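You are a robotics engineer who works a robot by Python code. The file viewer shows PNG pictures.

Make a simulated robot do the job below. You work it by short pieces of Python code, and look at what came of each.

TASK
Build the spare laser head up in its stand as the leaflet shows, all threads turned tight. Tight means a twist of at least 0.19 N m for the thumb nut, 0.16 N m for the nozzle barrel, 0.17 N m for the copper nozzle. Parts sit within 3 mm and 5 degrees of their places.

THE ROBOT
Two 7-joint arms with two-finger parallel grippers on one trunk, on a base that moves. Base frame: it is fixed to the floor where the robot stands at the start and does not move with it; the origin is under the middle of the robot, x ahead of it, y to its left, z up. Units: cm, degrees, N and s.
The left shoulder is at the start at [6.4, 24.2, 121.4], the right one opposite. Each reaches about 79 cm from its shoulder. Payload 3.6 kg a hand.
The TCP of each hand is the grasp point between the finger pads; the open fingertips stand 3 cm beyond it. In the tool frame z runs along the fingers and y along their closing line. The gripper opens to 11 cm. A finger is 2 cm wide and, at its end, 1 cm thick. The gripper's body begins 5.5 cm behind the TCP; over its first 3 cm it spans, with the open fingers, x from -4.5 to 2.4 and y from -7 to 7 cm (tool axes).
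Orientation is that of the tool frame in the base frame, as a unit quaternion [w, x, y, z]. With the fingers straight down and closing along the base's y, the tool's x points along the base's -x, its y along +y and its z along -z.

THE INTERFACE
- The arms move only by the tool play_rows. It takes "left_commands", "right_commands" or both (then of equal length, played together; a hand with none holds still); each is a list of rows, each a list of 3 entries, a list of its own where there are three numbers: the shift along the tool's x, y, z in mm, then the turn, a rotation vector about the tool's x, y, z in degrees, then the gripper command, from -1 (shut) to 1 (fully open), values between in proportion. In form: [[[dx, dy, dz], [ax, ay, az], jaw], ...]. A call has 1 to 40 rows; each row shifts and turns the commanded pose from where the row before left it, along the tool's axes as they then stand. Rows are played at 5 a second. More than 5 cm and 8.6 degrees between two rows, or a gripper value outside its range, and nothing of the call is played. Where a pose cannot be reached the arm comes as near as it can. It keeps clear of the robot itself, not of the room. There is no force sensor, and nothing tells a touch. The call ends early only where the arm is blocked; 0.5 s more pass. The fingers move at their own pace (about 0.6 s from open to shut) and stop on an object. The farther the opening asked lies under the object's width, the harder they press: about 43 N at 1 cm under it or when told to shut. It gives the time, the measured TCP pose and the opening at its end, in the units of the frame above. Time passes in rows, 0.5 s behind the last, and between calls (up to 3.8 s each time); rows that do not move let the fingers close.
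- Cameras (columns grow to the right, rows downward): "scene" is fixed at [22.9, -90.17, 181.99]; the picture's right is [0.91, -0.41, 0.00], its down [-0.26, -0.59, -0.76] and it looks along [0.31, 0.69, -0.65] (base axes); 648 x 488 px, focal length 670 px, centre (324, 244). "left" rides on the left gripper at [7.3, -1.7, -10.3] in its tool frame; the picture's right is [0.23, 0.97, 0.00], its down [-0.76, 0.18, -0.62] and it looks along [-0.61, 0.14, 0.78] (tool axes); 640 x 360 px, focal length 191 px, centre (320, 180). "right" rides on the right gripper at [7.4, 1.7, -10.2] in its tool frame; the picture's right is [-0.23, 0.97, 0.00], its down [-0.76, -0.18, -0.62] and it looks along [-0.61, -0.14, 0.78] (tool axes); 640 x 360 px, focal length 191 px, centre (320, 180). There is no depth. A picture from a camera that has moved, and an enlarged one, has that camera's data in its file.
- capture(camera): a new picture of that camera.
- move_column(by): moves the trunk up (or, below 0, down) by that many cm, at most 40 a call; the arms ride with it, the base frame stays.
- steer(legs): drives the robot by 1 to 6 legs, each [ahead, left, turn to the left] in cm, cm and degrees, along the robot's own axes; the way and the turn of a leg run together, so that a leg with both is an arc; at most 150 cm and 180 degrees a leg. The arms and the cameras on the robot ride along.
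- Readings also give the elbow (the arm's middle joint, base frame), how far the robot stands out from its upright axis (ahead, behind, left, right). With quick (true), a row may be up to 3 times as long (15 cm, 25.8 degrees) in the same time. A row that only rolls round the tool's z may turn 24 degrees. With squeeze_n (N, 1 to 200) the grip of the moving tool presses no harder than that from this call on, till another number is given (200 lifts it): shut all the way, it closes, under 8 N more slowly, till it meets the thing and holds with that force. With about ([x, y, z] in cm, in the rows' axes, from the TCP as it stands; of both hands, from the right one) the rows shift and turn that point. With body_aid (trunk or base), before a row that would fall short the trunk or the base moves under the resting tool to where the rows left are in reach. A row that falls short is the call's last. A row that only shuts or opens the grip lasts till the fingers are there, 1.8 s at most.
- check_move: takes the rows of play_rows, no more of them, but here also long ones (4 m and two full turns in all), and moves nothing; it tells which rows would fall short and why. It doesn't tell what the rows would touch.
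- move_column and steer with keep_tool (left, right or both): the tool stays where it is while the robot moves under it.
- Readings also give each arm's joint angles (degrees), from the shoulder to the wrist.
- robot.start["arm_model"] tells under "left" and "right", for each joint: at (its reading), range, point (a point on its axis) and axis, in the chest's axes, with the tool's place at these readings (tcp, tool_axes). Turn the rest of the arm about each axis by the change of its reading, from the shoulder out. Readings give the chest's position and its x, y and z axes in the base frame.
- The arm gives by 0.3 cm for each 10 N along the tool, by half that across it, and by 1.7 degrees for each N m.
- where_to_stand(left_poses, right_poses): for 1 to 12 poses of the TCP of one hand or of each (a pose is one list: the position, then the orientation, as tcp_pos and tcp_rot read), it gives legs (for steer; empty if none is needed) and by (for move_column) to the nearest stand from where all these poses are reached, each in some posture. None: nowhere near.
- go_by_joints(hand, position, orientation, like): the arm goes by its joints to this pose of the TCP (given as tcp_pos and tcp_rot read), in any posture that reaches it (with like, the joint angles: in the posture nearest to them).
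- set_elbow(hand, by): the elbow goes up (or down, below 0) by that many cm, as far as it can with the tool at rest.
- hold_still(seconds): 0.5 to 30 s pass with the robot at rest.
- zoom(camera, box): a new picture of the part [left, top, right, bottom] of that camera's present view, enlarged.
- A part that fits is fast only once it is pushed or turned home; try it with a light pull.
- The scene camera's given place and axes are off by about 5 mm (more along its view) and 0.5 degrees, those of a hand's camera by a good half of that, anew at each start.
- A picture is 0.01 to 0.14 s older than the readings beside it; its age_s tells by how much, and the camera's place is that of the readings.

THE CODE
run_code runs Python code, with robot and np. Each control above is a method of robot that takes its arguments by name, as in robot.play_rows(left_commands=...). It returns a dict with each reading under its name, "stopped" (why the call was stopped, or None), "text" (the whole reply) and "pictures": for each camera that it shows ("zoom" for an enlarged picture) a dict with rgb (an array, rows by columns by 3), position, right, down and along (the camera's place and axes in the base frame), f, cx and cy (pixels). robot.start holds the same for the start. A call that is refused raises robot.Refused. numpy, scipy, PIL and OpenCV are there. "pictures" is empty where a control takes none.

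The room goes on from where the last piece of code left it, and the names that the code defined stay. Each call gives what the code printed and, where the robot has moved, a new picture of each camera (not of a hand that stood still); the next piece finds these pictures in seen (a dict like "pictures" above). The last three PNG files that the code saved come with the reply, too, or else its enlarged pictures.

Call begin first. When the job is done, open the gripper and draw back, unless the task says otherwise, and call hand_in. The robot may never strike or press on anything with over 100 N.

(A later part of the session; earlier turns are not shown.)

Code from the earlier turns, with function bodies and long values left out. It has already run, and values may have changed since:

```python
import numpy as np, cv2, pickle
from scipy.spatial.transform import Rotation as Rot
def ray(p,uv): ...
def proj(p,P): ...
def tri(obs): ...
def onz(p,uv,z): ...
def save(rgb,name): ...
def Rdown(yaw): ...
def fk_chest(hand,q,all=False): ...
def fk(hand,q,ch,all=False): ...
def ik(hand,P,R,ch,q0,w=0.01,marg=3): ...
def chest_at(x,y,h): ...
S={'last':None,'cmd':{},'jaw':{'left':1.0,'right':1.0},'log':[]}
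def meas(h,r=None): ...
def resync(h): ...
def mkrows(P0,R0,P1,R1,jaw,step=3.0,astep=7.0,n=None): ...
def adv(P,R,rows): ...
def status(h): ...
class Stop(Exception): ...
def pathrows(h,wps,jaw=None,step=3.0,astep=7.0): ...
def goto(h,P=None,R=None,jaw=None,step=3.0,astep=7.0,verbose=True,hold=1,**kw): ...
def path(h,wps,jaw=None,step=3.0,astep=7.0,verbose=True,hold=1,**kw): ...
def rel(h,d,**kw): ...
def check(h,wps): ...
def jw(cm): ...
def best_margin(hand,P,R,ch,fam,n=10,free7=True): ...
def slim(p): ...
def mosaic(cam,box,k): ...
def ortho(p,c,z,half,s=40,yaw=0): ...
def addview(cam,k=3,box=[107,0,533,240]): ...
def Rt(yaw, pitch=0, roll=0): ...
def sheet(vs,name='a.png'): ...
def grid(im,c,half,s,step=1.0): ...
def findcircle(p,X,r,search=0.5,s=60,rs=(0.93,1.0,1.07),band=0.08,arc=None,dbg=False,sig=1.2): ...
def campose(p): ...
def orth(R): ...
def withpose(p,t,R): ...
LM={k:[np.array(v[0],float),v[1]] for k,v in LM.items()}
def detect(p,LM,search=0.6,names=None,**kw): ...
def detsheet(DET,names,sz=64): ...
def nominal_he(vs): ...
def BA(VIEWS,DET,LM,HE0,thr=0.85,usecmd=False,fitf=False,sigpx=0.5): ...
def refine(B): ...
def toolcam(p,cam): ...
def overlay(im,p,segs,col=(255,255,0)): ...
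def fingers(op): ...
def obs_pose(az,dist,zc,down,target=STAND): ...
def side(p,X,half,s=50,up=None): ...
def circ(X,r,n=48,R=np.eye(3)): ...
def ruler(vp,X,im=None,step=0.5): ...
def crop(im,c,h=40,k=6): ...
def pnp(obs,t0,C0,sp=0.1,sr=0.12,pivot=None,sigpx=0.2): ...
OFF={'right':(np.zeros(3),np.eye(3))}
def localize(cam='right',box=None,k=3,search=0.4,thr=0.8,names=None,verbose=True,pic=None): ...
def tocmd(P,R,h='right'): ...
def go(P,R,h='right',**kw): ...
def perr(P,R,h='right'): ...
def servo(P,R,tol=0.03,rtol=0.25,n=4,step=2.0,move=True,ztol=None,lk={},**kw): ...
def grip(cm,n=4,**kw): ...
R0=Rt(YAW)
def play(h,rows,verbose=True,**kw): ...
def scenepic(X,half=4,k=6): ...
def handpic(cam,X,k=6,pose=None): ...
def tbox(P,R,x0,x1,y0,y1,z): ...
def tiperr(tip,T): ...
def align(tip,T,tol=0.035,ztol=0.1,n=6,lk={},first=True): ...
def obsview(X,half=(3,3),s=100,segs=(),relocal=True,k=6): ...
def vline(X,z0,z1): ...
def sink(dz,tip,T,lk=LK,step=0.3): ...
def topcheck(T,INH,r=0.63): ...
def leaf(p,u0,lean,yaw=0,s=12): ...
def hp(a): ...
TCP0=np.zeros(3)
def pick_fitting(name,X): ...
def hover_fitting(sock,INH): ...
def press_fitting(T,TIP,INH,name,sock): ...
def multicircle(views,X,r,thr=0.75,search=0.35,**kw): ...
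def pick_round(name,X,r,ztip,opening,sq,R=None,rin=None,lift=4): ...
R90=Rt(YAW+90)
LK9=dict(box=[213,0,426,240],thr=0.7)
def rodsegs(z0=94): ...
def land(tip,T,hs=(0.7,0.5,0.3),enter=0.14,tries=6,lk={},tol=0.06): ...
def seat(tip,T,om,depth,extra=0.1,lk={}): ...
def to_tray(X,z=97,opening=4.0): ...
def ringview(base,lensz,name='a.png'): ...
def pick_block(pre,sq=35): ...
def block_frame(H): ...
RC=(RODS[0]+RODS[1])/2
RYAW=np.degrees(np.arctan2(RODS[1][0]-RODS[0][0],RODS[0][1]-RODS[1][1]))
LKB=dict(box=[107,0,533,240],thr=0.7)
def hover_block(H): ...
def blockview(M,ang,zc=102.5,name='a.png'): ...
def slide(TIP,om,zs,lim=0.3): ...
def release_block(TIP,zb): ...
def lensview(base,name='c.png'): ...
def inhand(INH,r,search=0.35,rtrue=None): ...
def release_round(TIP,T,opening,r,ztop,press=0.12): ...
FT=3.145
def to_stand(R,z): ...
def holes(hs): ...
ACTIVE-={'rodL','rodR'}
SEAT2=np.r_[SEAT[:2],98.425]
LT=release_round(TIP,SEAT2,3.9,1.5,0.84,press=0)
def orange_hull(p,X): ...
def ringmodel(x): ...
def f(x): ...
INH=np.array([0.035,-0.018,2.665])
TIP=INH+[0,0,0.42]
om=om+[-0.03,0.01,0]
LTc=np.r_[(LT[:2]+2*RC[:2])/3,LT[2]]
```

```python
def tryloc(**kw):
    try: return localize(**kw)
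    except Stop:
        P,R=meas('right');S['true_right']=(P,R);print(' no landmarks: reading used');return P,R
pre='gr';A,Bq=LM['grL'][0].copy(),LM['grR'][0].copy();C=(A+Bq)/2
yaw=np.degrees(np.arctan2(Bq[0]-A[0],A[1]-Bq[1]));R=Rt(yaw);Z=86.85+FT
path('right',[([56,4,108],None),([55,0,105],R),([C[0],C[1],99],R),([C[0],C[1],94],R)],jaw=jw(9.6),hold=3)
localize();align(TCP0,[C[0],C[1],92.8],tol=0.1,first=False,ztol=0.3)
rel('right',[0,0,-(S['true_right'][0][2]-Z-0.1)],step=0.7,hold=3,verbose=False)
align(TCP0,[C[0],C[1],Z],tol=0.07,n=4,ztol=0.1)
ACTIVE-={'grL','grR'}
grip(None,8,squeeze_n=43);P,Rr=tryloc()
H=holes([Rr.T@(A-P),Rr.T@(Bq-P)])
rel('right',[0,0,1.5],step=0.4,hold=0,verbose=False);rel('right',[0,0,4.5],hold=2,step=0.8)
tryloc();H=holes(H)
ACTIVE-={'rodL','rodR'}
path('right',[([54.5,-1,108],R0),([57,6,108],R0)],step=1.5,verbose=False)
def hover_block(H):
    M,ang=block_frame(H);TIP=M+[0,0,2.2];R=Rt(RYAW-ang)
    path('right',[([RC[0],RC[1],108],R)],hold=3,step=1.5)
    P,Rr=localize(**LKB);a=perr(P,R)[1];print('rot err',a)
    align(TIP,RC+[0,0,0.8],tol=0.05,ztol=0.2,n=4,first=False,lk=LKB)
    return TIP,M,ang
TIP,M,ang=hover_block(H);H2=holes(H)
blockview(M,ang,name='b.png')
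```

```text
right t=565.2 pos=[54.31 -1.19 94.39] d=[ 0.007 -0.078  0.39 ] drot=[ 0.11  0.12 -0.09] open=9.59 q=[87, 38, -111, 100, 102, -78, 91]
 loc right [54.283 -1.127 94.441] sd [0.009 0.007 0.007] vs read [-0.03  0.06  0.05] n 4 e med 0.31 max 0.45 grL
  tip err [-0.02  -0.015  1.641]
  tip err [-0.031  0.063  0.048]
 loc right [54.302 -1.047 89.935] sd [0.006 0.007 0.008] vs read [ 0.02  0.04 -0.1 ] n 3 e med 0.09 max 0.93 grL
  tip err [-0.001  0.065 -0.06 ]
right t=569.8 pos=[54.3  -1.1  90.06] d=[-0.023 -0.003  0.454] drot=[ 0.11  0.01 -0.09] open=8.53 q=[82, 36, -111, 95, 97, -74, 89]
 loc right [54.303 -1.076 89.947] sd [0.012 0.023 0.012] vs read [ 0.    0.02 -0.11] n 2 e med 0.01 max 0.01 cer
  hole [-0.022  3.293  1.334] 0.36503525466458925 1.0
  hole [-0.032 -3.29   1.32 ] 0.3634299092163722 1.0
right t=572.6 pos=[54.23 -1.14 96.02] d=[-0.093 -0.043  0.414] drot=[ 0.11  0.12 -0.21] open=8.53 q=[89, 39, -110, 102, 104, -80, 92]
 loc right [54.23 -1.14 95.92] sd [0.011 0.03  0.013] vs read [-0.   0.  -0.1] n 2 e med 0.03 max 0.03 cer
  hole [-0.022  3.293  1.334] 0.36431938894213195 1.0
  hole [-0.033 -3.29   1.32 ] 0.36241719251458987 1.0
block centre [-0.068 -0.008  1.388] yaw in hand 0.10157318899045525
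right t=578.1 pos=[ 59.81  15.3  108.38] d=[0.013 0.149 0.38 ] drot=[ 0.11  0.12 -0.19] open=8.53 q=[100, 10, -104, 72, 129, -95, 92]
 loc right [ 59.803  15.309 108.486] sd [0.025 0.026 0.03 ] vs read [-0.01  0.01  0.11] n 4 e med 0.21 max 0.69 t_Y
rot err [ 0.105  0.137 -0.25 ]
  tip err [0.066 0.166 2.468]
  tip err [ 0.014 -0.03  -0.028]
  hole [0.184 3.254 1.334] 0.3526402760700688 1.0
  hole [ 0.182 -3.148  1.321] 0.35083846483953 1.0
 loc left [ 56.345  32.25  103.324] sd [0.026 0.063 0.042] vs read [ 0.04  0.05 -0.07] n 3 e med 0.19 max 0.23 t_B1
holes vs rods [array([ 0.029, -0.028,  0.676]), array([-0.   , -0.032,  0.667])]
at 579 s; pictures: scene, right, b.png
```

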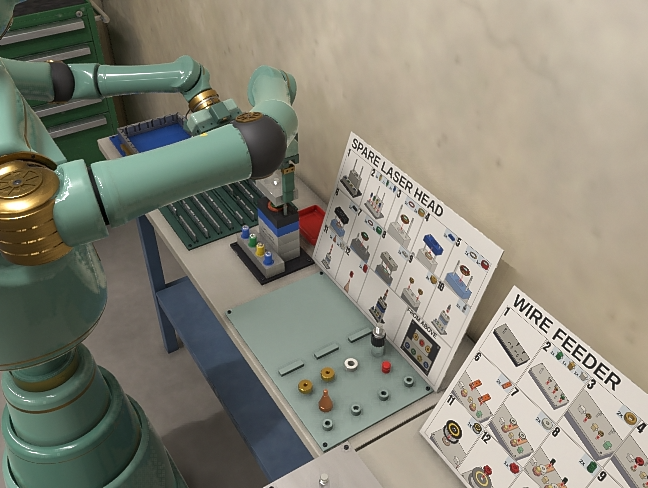

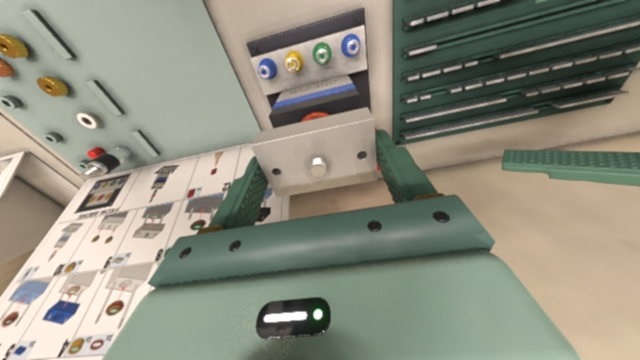

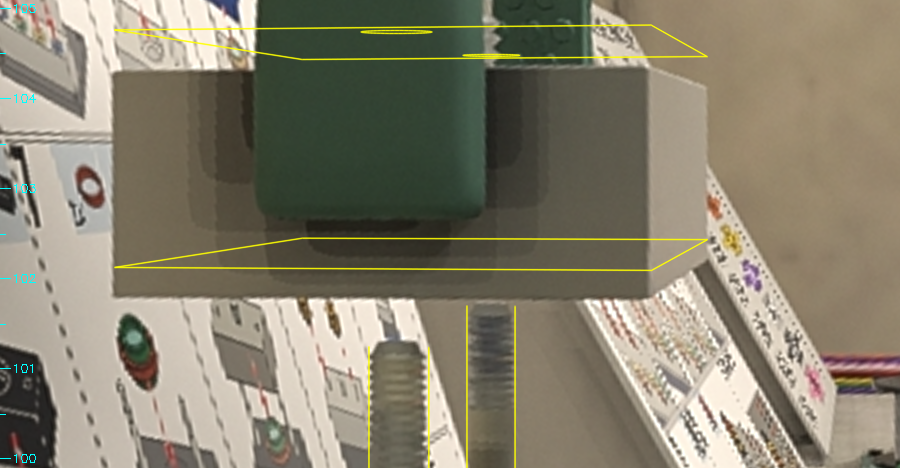

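```python
H=H2;M,ang=block_frame(H);TIP=M+[0,0,2.2]
goto('right',None,Rot.from_euler('z',0.2,degrees=True).as_matrix()@S['cmd']['right'][1],hold=3)
om=land(TIP,RC,hs=(0.45,0.3),enter=0.25,lk=LKB,tol=0.07)
om=slide(TIP,om,[100.9,100.5,100.25,100.0,99.6,99.3,99.0,98.75,98.55,98.35])
blockview(M,ang,99.5)
```

```text
block centre [-0.071 -0.008  1.721] yaw in hand 0.013419643990185278
right t=580.3 pos=[ 59.66  14.97 105.86] d=[-0.071 -0.015  0.328] drot=[0.21 0.24 0.07] open=8.53 q=[97, 10, -104, 72, 125, -93, 90]
  h 0.45 err [-0.06  -0.028  0.466]
  h 0.3 err [0.006 0.063 0.373]
  try 0 err [ 0.073  0.03  -0.233] lag [0.07 0.03 0.02]
  z 100.9 err [0.075 0.04  0.098] lag [0.08 0.04 0.1 ] rot [0.13 0.4  0.02]
  z 100.5 err [ 0.073 -0.084 -0.003] lag [ 0.07 -0.08 -0.  ] rot [0.25 0.28 0.13]
  z 100.25 err [ 0.046 -0.026  0.106] lag [ 0.05 -0.03  0.11] rot [0.23 0.28 0.14]
  z 100.0 err [0.002 0.039 0.025] lag [0.   0.04 0.02] rot [0.25 0.24 0.15]
  z 99.6 err [ 0.059 -0.015  0.03 ] lag [ 0.06 -0.02  0.03] rot [0.11 0.36 0.03]
  z 99.3 err [0.033 0.049 0.022] lag [0.03 0.05 0.02] rot [0.13 0.22 0.15]
  z 99.0 err [-0.043  0.009 -0.02 ] lag [-0.04  0.01 -0.02] rot [0.23 0.25 0.16]
  z 98.75 err [-0.031 -0.054 -0.019] lag [-0.03 -0.05 -0.02] rot [0.23 0.27 0.15]
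  z 98.55 err [ 0.03  -0.038  0.038] lag [ 0.03 -0.04  0.04] rot [0.23 0.25 0.15]
  z 98.35 err [0.006 0.033 0.099] lag [0.01 0.03 0.1 ] rot [0.11 0.03 0.1 ]
 loc left [ 56.32   32.237 103.308] sd [0.026 0.063 0.042] vs read [ 0.03  0.04 -0.08] n 3 e med 0.11 max 0.18 t_B1
holes vs rods [array([-0.   ,  0.033, -3.28 ]), array([ 0.012,  0.034, -3.283])]
at 591 s; pictures: scene, right, a.png
```

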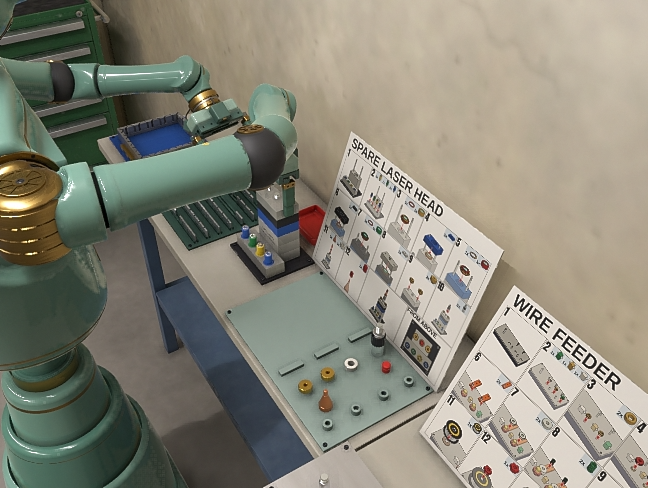

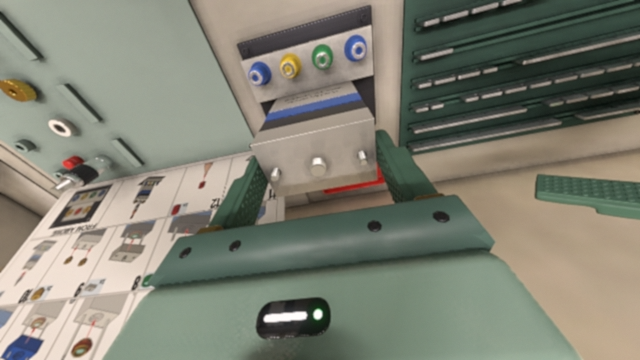

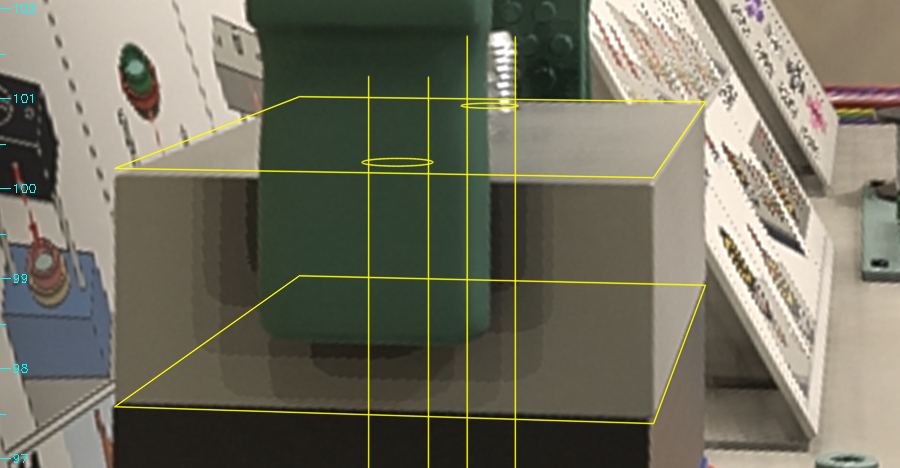

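```python
T=np.r_[RC[:2],98.425]
sink(0.3,TIP,T,lk=LKB);sink(-0.38,TIP,T,lk=LKB)
grip(9.8,5);rel('right',[0,0,3],step=1,verbose=False,hold=0);goto('right',[59.8,15.1,106.3],R0,hold=3)
ACTIVE|={'rodL','rodR'};localize(**LKB);v1=handpic('right',np.r_[RC[:2],101],k=5)
goto('right',[62.5,15.6,107],R0,hold=3);localize(**LKB);v2=handpic('right',np.r_[RC[:2],101],k=5)
goto('right',[58,13,107],Rt(70),hold=3);localize(**LKB);v3=handpic('right',np.r_[RC[:2],101],k=5)
print(multicircle([v1,v2,v3],np.r_[RC[:2],101.4],0.4,thr=0.6,band=0.05))
for k in('rodL','rodR'):print(multicircle([v1,v2,v3],LM[k][0],0.2,thr=0.6,band=0.04,search=0.15))
save(np.vstack([v1['rgb'],v2['rgb'],v3['rgb']]),'a.png')
vp=obsview(np.r_[RC[:2],100.5],(4,2.5),110,rodsegs(100.6),k=6);save(vp['im'],'b.png')
```

```text
sink 0.3 tip [-0.023  0.013  0.017] lag [0.021 0.043 0.842] open 8.53
  sink -0.38 tip [-0.052  0.047  0.035] lag [0.008 0.078 0.479] open 8.53
right t=594.7 pos=[ 59.47  15.2  102.35] d=[-0.205  0.089  0.449] drot=[ 0.11  0.12 -0.05] open=9.86 q=[94, 9, -107, 71, 122, -89, 88]
right t=596.5 pos=[ 59.9   15.16 106.62] d=[0.1  0.06 0.32] drot=[-0.02  0.23 -0.34] open=9.86 q=[99, 10, -105, 72, 127, -93, 90]
 loc right [ 59.926  15.182 106.653] sd [0.017 0.01  0.024] vs read [0.03 0.02 0.03] n 5 e med 0.14 max 0.65 t_Y
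right t=597.5 pos=[ 62.81  15.6  107.46] d=[ 0.31 -0.    0.46] drot=[-0.02  0.23 -0.23] open=9.86 q=[98, 6, -104, 62, 129, -96, 85]
 loc right [ 62.639  15.649 107.423] sd [0.024 0.025 0.028] vs read [-0.17  0.05 -0.04] n 4 e med 0.18 max 0.69 t_Y
right t=600.0 pos=[ 57.99  13.05 107.45] d=[-0.01  0.05  0.45] drot=[-0.25 -0.04  0.05] open=9.86 q=[93, 16, -95, 81, 122, -103, 37]
 loc right [ 58.034  13.084 107.528] sd [0.013 0.012 0.017] vs read [0.04 0.03 0.08] n 6 e med 0.28 max 0.44 t_Y
None
(array([ 59.354,  18.428, 101.633]), 0.19949293730593648, 3, 0.014627597150534605)
(array([ 60.25 ,  11.868, 101.641]), 0.1986164613736913, 3, 0.008899995571841004)
 loc left [ 56.318  32.221 103.311] sd [0.027 0.063 0.042] vs read [ 0.03  0.03 -0.09] n 3 e med 0.22 max 0.33 t_B1
at 600 s; pictures: scene, right, a.png, b.png
```

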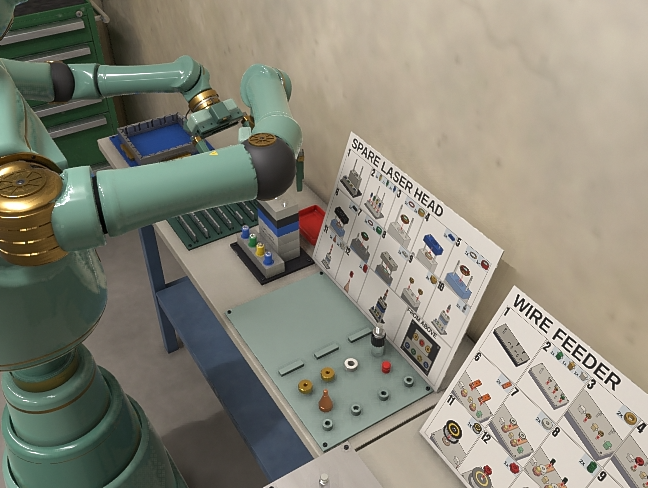

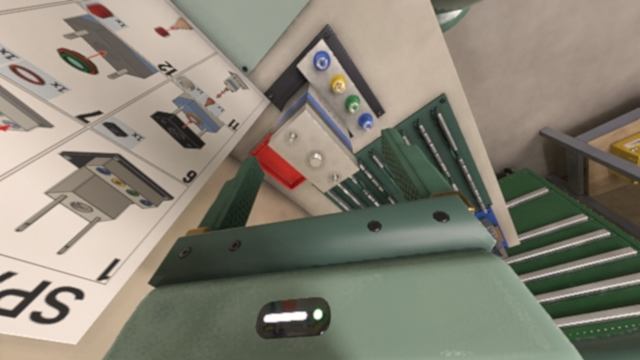

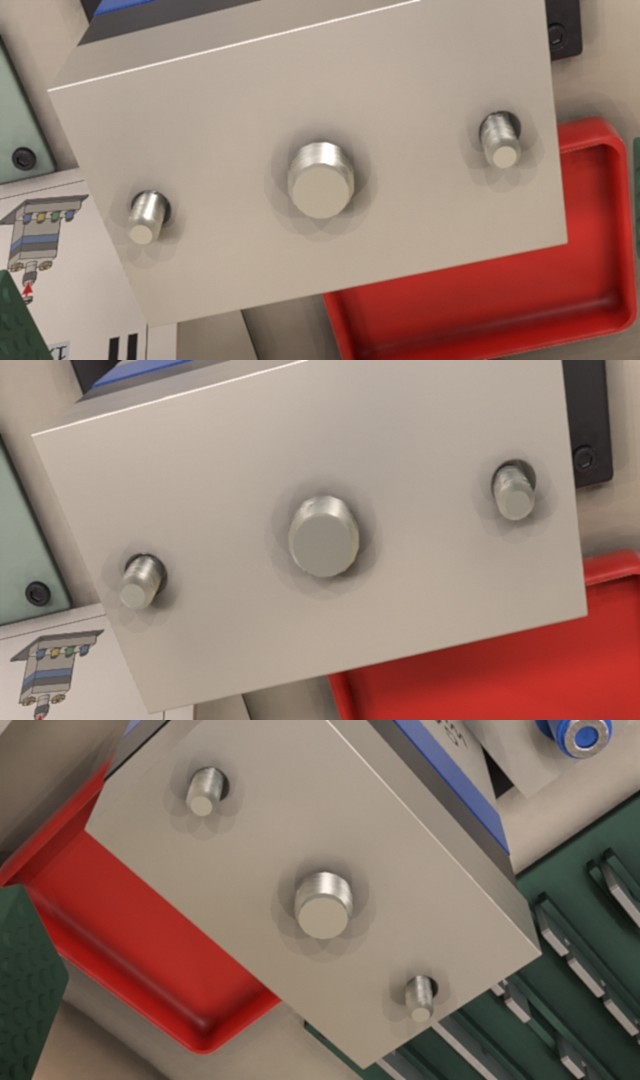

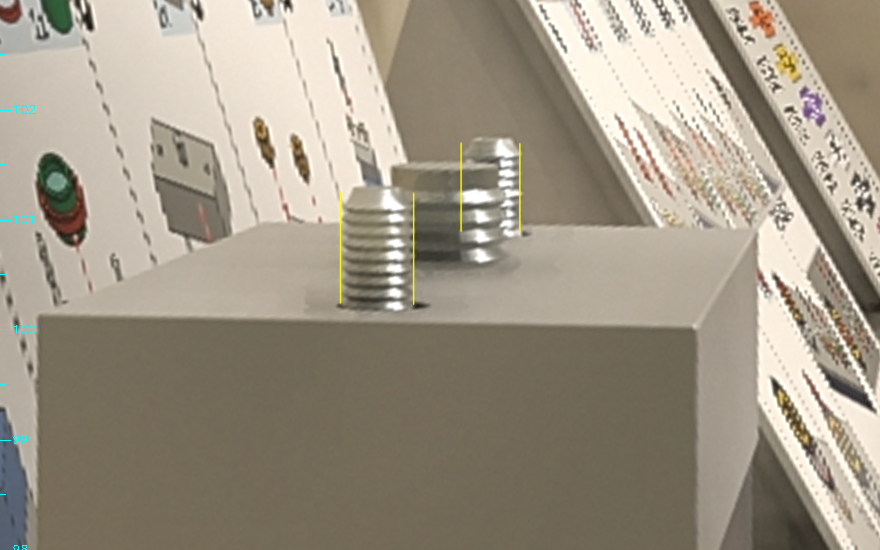

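```python
lib12=r'''
def roll(deg,jaw=None,per=22.0,hold=2,verbose=True,**kw):
    n=int(np.ceil(abs(deg)/per));jaw=S['jaw']['right'] if jaw is None else jaw
    return play('right',[[[0,0,0],[0,0,deg/n],jaw]]*n+[[[0,0,0],[0,0,0],jaw]]*hold,verbose,**kw)
def yawof(R): return np.degrees(np.arctan2(-R[1,0],-R[0,0]))
def q7(): return S['last']['right_joint angles'][6]
'''
open('lib12.py','w').write(lib12);exec(lib12)
to_tray(LM['nut2'][0],opening=3.6)
X=LM['nut2'][0].copy();Z=86.8+FT
goto('right',tocmd([X[0],X[1],Z+2.3],R0)[0],R0,step=1.5,hold=3,verbose=False);localize()
p=handpic('right',X);d=findcircle(p,X,1.19,0.3,dbg=True,band=0.12,sig=2.5);d2=findcircle(p,X,0.38,0.3,dbg=True);print(d['C'],d['r'],d['inl'],d2['C'],d2['r'],d2['inl'])
save(p['rgb'],'a.png');save(cv2.resize(d['im'],None,fx=2,fy=2),'b.png')
```

```text
right t=604.9 pos=[ 54.75 -21.44  97.69] d=[ 0.018 -0.135  0.69 ] drot=[-0.01  0.11  0.  ] open=3.64 q=[90, 70, -109, 105, 106, -81, 62]
 loc right [ 54.687 -21.443  97.61 ] sd [0.019 0.018 0.017] vs read [-0.06 -0.   -0.08] n 3 e med 0.11 max 0.15 c_b1
 loc right [ 54.598 -21.333  92.003] sd [0.015 0.016 0.024] vs read [-0.06  0.08 -0.03] n 2 e med 0.02 max 0.03 c_b1
[ 54.676 -21.31   87.983] 1.1987447348264055 0.6666666666666666 [ 54.673 -21.306  87.983] 0.3467647112682544 0.7222222222222222
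at 606 s; pictures: scene, right, a.png, b.png
```

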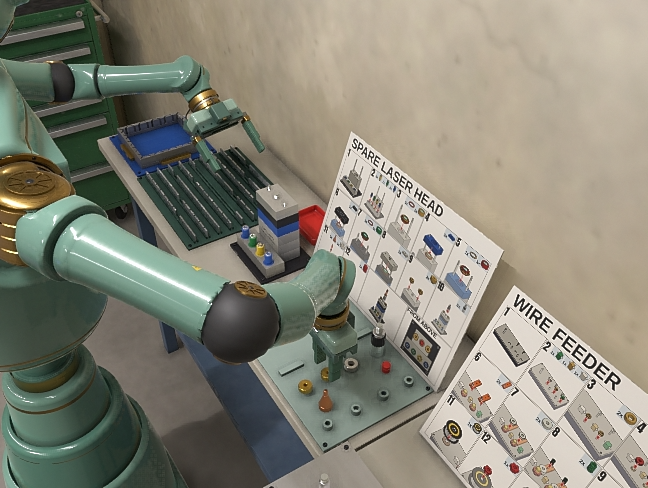

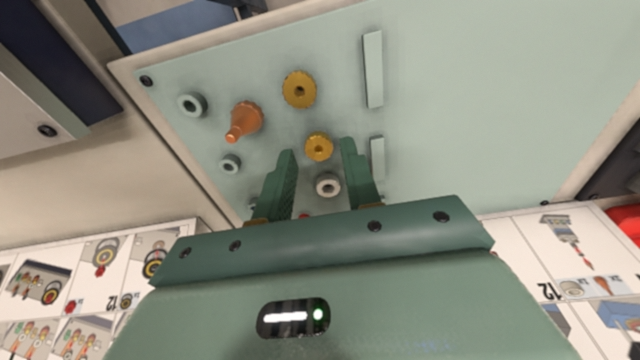

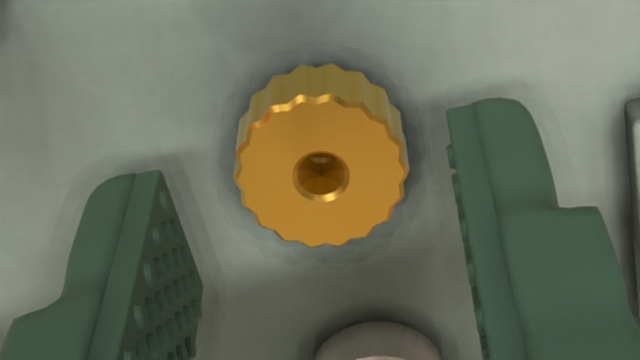

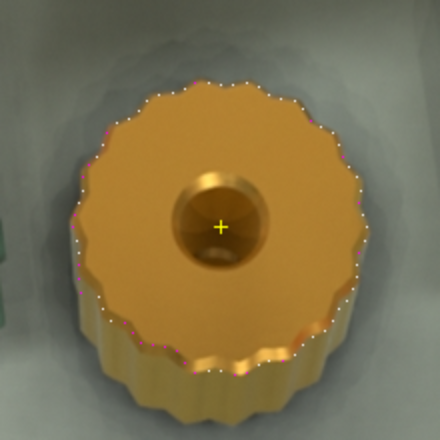

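```python
def recal():
    S['cmd']['right']=(S['true_right'][0].copy(),S['cmd']['right'][1]);OFF['right']=(np.zeros(3),OFF['right'][1])
recal()
def nutinhand(INH,search=0.35):
    P,R=S['true_right'];X=P+R@INH;p=handpic('right',X)
    d=findcircle(p,X,1.195,search,dbg=True,band=0.12,sig=2.5,rs=(0.97,1,1.02));d2=findcircle(p,d['C'],0.347,0.1,rs=(1,),band=0.04)
    h=R.T@(d['C']-P);print('  nut',h,'r %.3f'%d['r'],'hole',R.T@(d2['C']-P),'r %.3f'%d2['r']);return h,p
def pick_nut(X):
    X=np.array([X[0],X[1],87.91]);Z=86.8+FT
    align(TCP0,[X[0],X[1],Z+1.6],tol=0.08,first=False,ztol=0.3)
    rel('right',[0,0,-(S['true_right'][0][2]-Z-0.1)],step=0.7,hold=3,verbose=False)
    align(TCP0,[X[0],X[1],Z],tol=0.03,n=6,ztol=0.1)
    grip(None,7,squeeze_n=25);P,R=localize()
    h,p=nutinhand(R.T@(X-P))
    rel('right',[0,0,1.5],step=0.4,hold=0,verbose=False);rel('right',[0,0,3],step=0.8,hold=2)
    localize();h,p=nutinhand(h);save(p['rgb'],'a.png');return h
INH=pick_nut(LM['nut2'][0])
```

```text
tip err [-0.134 -0.028  0.458]
  tip err [0.025 0.064 0.057]
 loc right [ 54.761 -21.162  90.019] sd [0.01  0.009 0.01 ] vs read [ 0.03 -0.02 -0.14] n 3 e med 0.15 max 0.19 c_b1
  tip err [0.029 0.143 0.074]
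  tip err [ 0.046 -0.056 -0.031]
  tip err [-0.009 -0.024  0.033]
right t=612.5 pos=[ 54.71 -21.32  90.02] d=[0.03 0.1  0.09] drot=[-0.01  0.11 -0.23] open=2.25 q=[80, 64, -110, 98, 97, -69, 59]
 loc right [ 54.729 -21.238  89.978] sd [0.009 0.009 0.01 ] vs read [ 0.02  0.08 -0.04] n 4 e med 0.24 max 0.26 cer
  nut [-0.049 -0.048  2.068] r 1.193 hole [-0.033 -0.011  2.068] r 0.340
right t=614.9 pos=[ 54.8  -21.19  94.35] d=[ 0.12  0.23 -0.08] drot=[ 0.1   0.24 -0.23] open=2.25 q=[85, 68, -108, 102, 102, -77, 61]
 loc right [ 54.803 -21.258  94.423] sd [0.015 0.016 0.022] vs read [ 0.   -0.07  0.07] n 3 e med 0.07 max 0.10 c_g
  nut [-0.084 -0.039  2.067] r 1.165 hole [-0.017 -0.012  2.068] r 0.358
at 615 s; pictures: scene, right, a.png
```

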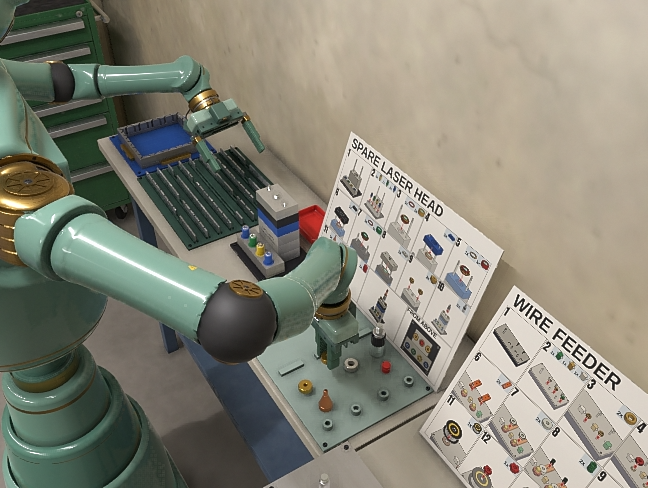

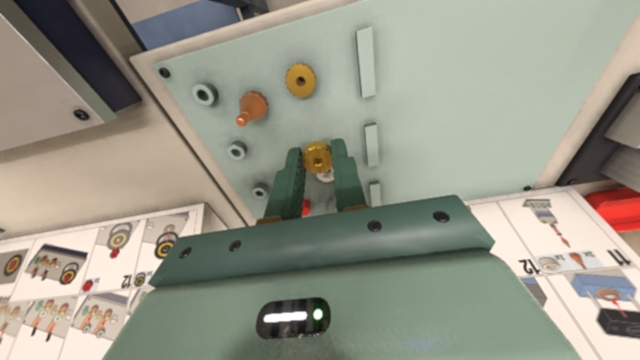

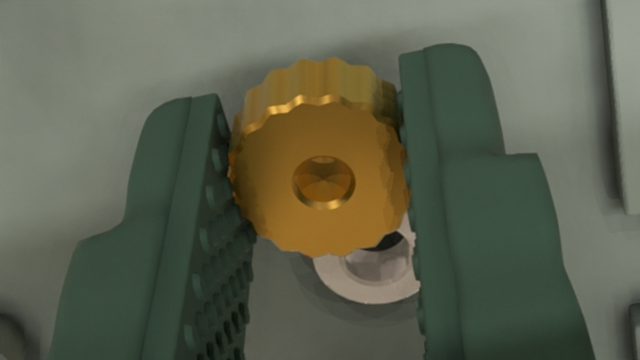

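```python
INH=np.array([-0.02,-0.012,2.068]);TIP=INH+[0,0,1.49]
def over(T,z=108):
    c=S['cmd']['right'][0]
    path('right',[([min(c[0],60),c[1],101],R0),([56,-6,z],R0),([T[0],T[1],z],R0)],hold=2,step=1.5)
    localize(**LKB);recal()
ROD=LM['rodR'][0].copy()
over(ROD);print(q7())
roll(-(q7()+155));print(yawof(S['cmd']['right'][1]))
LKS=dict(box=[107,0,533,240],thr=0.65)
localize(**LKS);nutinhand(INH)
align(TIP,ROD+[0,0,0.8],tol=0.06,ztol=0.2,n=3,first=False,lk=LKS)
def nutview(ROD,name='a.png',zc=102.3):
    P,R=S['true_right'];X=P+R@TIP
    vp=obsview(np.r_[ROD[:2],zc],(3,2.2),120,[vline(ROD,100.6,101.63),vline(X,X[2],X[2]+1.57),circ(X,0.7),circ(X+[0,0,1.57],1.2)])
    p=handpic('right',P+R@INH);im=overlay(p['rgb'],p,[circ(P+R@INH,0.347)])
    save(np.hstack([vp['im'],np.pad(im,((0,vp['im'].shape[0]-360),(0,0),(0,0)))]),name);return vp
nutview(ROD);save(S['pic_right']['rgb'],'b.png')
```

```text
right t=621.7 pos=[ 60.59  12.11 108.01] d=[0.334 0.236 0.01 ] drot=[ 0.1   0.24 -0.23] open=2.25 q=[100, 15, -104, 76, 128, -95, 90]
 loc right [ 60.529  12.157 108.11 ] sd [0.018 0.015 0.025] vs read [-0.06  0.05  0.1 ] n 6 e med 0.28 max 15.22 rodR
89.7
right t=624.9 pos=[ 60.47  12.06 107.96] d=[-0.059 -0.097 -0.15 ] drot=[ 0.02  0.16 -0.27] open=2.25 q=[75, 13, -64, 76, 115, -133, -138]
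-107.39
 loc right [ 60.412  12.073 108.015] sd [0.009 0.008 0.02 ] vs read [-0.06  0.01  0.06] n 3 e med 0.18 max 0.19 t_B1
  nut [-0.085 -0.018  2.068] r 1.150 hole [-0.072  0.002  2.068] r 0.383
  tip err [0.136 0.188 2.032]
  tip err [-0.003  0.071  0.034]
 loc left [ 56.327  32.254 103.323] sd [0.025 0.063 0.042] vs read [ 0.04  0.06 -0.07] n 3 e med 0.09 max 0.17 t_B1
at 626 s; pictures: scene, right, a.png, b.png
```

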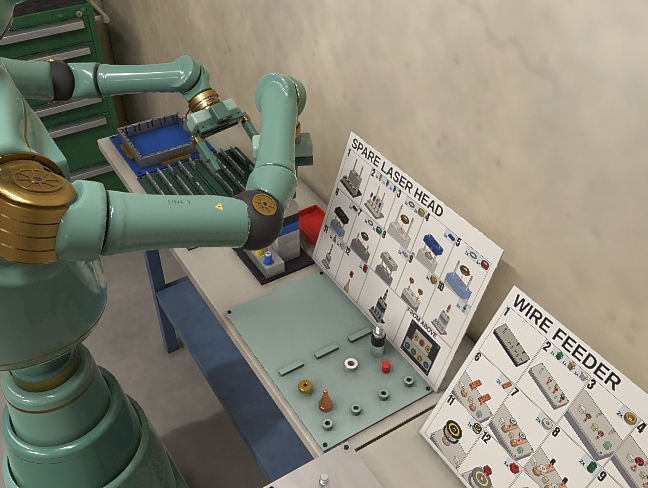

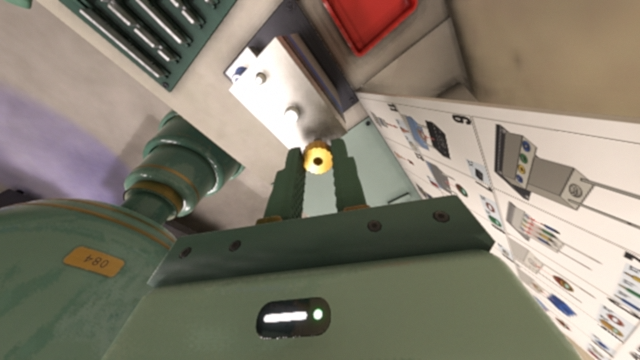

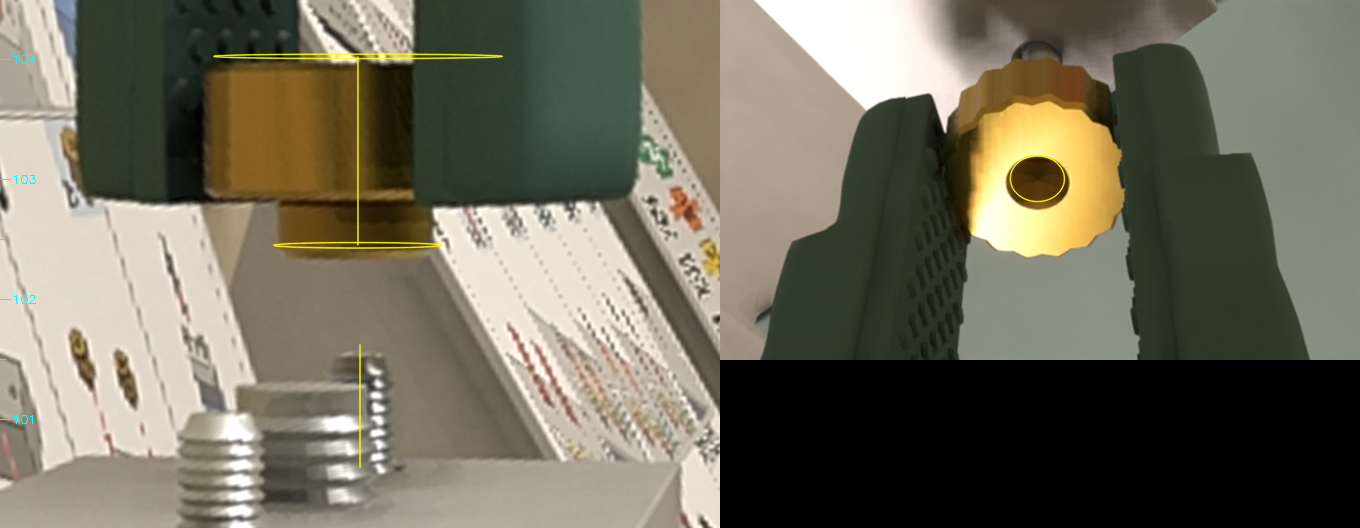

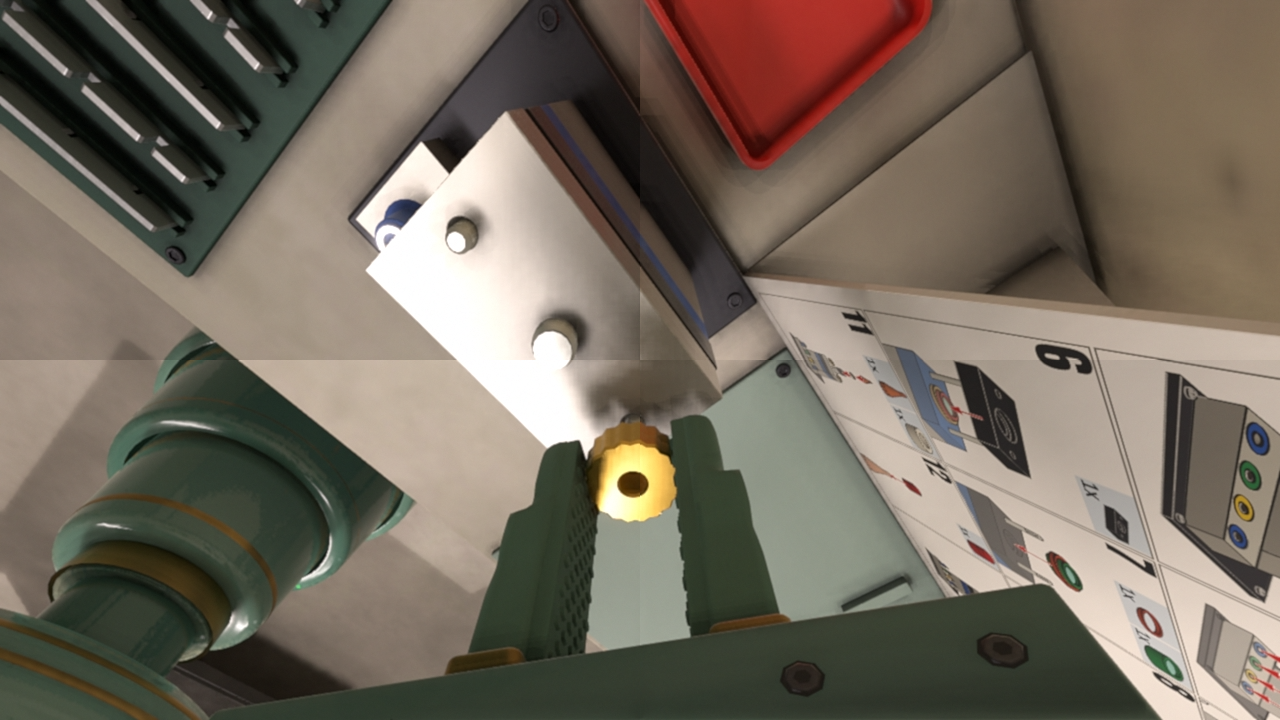

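```python
o=multicircle([v1,v2,v3],np.r_[RC[:2],101.47],0.49,thr=0.55,band=0.04,search=0.2);print(o)
LM['stud']=[o[0],o[1]];ACTIVE.add('stud');ACTIVE.discard('rodR')
localize(**LKS);print({k:(round(d['inl'],2),round(d['r'],3)) for k,d in S['pic_right']['det'].items()});print(tiperr(TIP,ROD))
roll(155);localize(**LKS);print({k:(round(d['inl'],2),round(d['r'],3)) for k,d in S['pic_right']['det'].items()});print(tiperr(TIP,ROD))
nutinhand(INH);nutview(ROD)
```

```text
(array([ 59.749,  15.215, 101.553]), 0.5132139155334561, 3, 0.01818704036677918)
 loc right [ 60.269  11.961 105.947] sd [0.013 0.009 0.034] vs read [-0.02  0.1  -0.1 ] n 3 e med 0.15 max 0.85 rodL
{'t_B2': (0.47, np.float64(0.594)), 't_Y': (0.44, np.float64(0.638)), 't_G': (0.56, np.float64(0.624)), 't_B1': (0.76, np.float64(0.618)), 'rodL': (1.0, np.float64(0.209)), 'stud': (0.83, np.float64(0.505))}
[-0.009  0.076  0.764]
right t=628.3 pos=[ 60.28  11.87 106.03] d=[-0.112 -0.098 -0.048] drot=[ 0.16  0.01 -0.32] open=2.25 q=[86, 16, -86, 76, 117, -109, 8]
 loc right [ 60.243  11.894 106.027] sd [0.012 0.021 0.016] vs read [-0.04  0.02 -0.  ] n 5 e med 0.21 max 0.99 t_Y
{'t_B2': (0.96, np.float64(0.636)), 't_Y': (0.89, np.float64(0.622)), 't_G': (0.86, np.float64(0.626)), 't_B1': (0.82, np.float64(0.636)), 'rodL': (0.88, np.float64(0.207)), 'stud': (0.38, np.float64(0.547))}
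[-0.004  0.052  0.844]
  nut [-0.074 -0.025  2.068] r 1.160 hole [-0.031 -0.021  2.068] r 0.349
 loc left [ 56.328  32.252 103.325] sd [0.026 0.063 0.042] vs read [ 0.04  0.06 -0.07] n 3 e med 0.17 max 0.17 t_B1
at 628 s; pictures: scene, right, a.png
```

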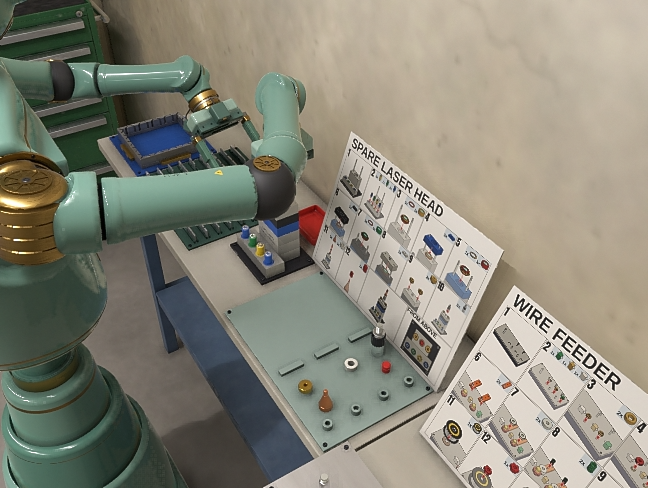

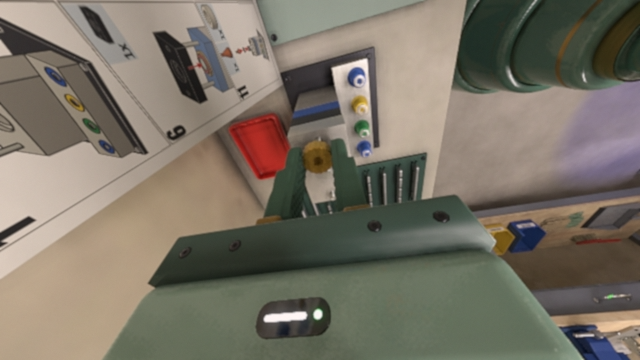

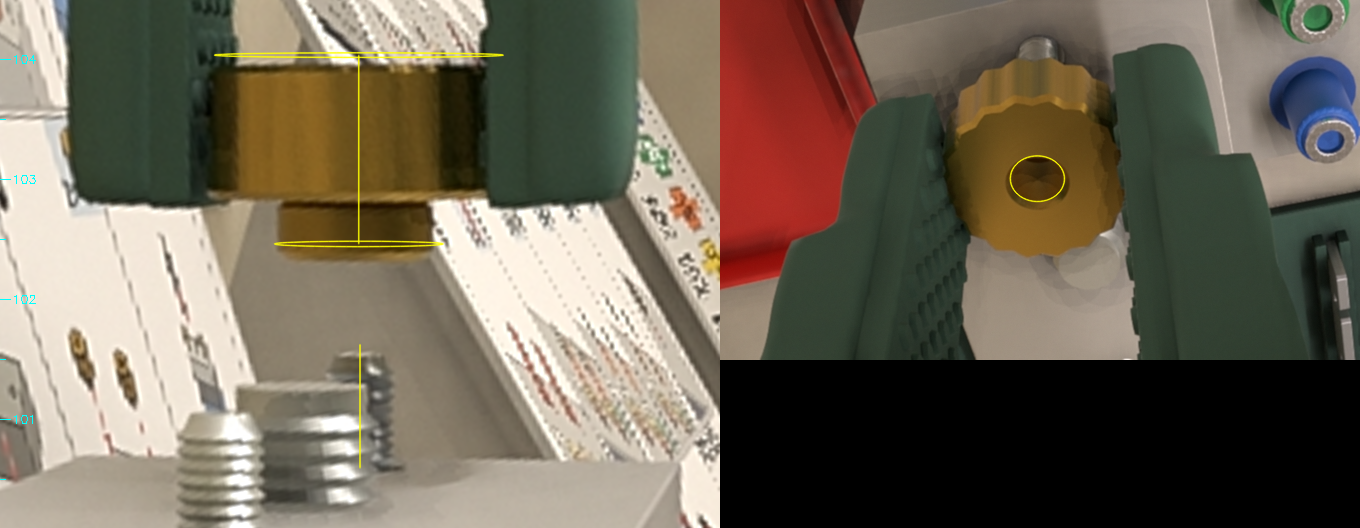

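```python
ACTIVE.discard('stud');TIP=TIP+[0,-0.02,0.04]
om=land(TIP,ROD,hs=(0.5,0.3,0.12),enter=0.12,lk=LKS,tol=0.07)
for dz in (0.12,0.12):
    P,R=sink(dz,TIP,ROD,lk=LKS);print('   rel lag',(P+R@TIP-S['cmd']['right'][0]-om).round(2))
nutview(ROD)
```

```text
h 0.5 err [0.048 0.023 0.514]
  h 0.3 err [0.013 0.061 0.364]
  h 0.12 err [ 0.031 -0.012  0.097]
  try 0 err [ 0.024  0.025 -0.091] lag [0.02 0.02 0.03]
  sink 0.12 tip [ 0.035 -0.046 -0.268] lag [-0.074 -0.087 -0.054] open 2.25
   rel lag [ 0.03 -0.05 -0.03]
  sink 0.12 tip [-0.003  0.025 -0.346] lag [-0.111 -0.016 -0.012] open 2.25
   rel lag [-0.    0.02  0.01]
 loc left [ 56.335  32.234 103.319] sd [0.026 0.063 0.042] vs read [ 0.04  0.04 -0.07] n 3 e med 0.20 max 0.21 t_B1
at 634 s; pictures: scene, right, a.png
```

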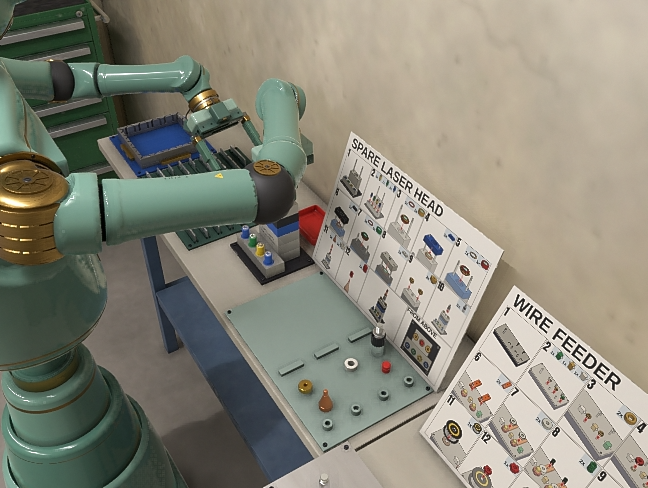

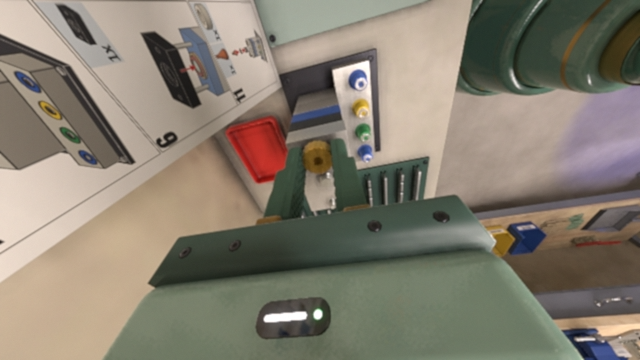

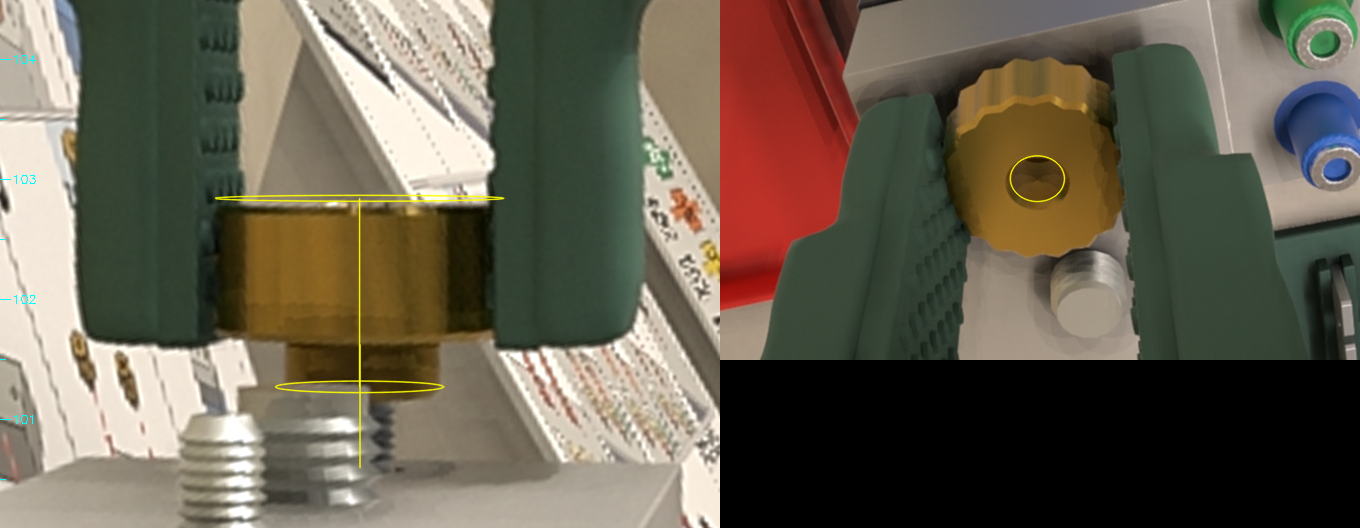

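```python
def sink_until(TIP,T,om,lim=0.12,n=8,dz=0.1):
    for i in range(n):
        rel('right',[0,0,-dz],hold=3,verbose=False);P,R=localize(verbose=False,**LKS);lag=P+R@TIP-S['cmd']['right'][0]-om
        print('  tip',tiperr(TIP,T),'lag',lag.round(2))
        if lag[2]>lim: break
sink_until(TIP,ROD,om,lim=0.15)
nutview(ROD)
```

```text
tip [ 0.027 -0.03  -0.527] lag [ 0.03 -0.03 -0.07]
  tip [ 0.028 -0.034 -0.526] lag [ 0.03 -0.03  0.03]
  tip [ 0.029 -0.016 -0.541] lag [ 0.03 -0.02  0.12]
  tip [ 0.027 -0.031 -0.528] lag [ 0.03 -0.03  0.23]
 loc left [ 56.293  32.202 103.318] sd [0.026 0.063 0.042] vs read [ 0.02  0.04 -0.09] n 3 e med 0.13 max 0.15 t_Y
at 638 s; pictures: scene, a.png
```

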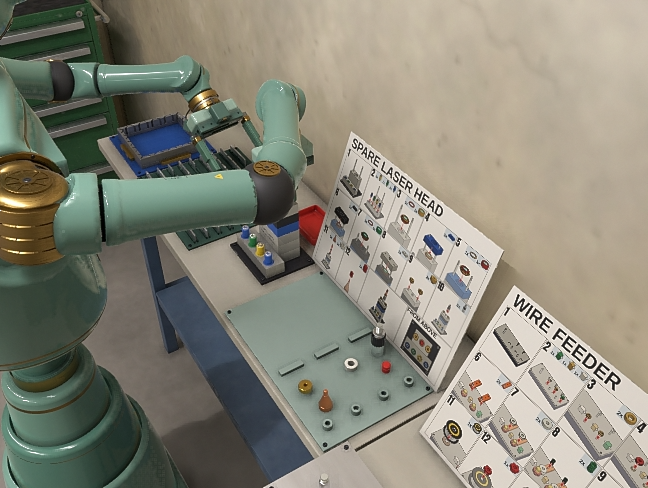

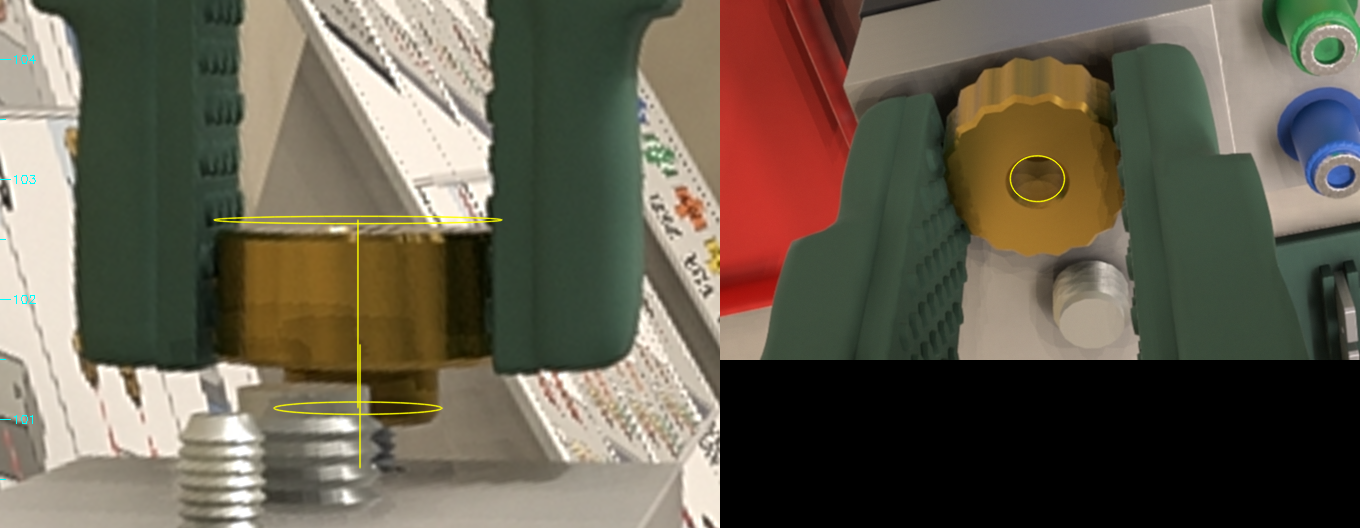

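```python
def state(tag='',TIP_=None,T=None):
    P,R=localize(verbose=False,**LKS);Pc,Rc=S['cmd']['right']
    a=np.degrees(Rot.from_matrix(Rc.T@R).as_rotvec());am=np.degrees(Rot.from_matrix(Rc.T@meas('right')[1]).as_rotvec())
    print('  %s tip'%tag,tiperr(TIP,ROD),'lag',(P+R@TIP-Pc-om).round(2),'roll lag %.2f (read %.2f)'%(-a[2],-am[2]),'tilt',a[:2].round(2),'yaw %.1f q7 %.0f open %.2f'%(yawof(R),q7(),S['last']['right_opening']))
    return P,R
rel('right',[0,0,0.08],verbose=False);state()
ims=[]
for i in range(3):
    roll(50,per=12.5,verbose=False);P,R=state();ims.append(handpic('right',P+R@INH)['rgb'][20:340,160:480])
save(np.hstack(ims),'b.png');nutview(ROD);
```

```text
tip [ 0.026 -0.028 -0.53 ] lag [ 0.03 -0.03  0.15] roll lag 0.01 (read 0.09) tilt [0.07 0.05] yaw 97.6 q7 6 open 2.25
   tip [ 0.004 -0.038 -0.562] lag [ 0.   -0.04  0.12] roll lag -0.11 (read -0.07) tilt [0.01 0.01] yaw 47.5 q7 54 open 2.25
   tip [-0.042 -0.038 -0.546] lag [-0.04 -0.04  0.13] roll lag -0.16 (read -0.13) tilt [-0.06 -0.08] yaw -2.5 q7 101 open 2.25
   tip [-0.026 -0.017 -0.623] lag [-0.03 -0.02  0.06] roll lag -0.19 (read -0.23) tilt [-0.05  0.17] yaw -52.6 q7 148 open 2.25
 loc left [ 56.281  32.215 103.325] sd [0.026 0.063 0.042] vs read [ 0.02  0.04 -0.08] n 3 e med 0.14 max 0.16 t_B1
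at 642 s; pictures: scene, right, b.png, a.png
```

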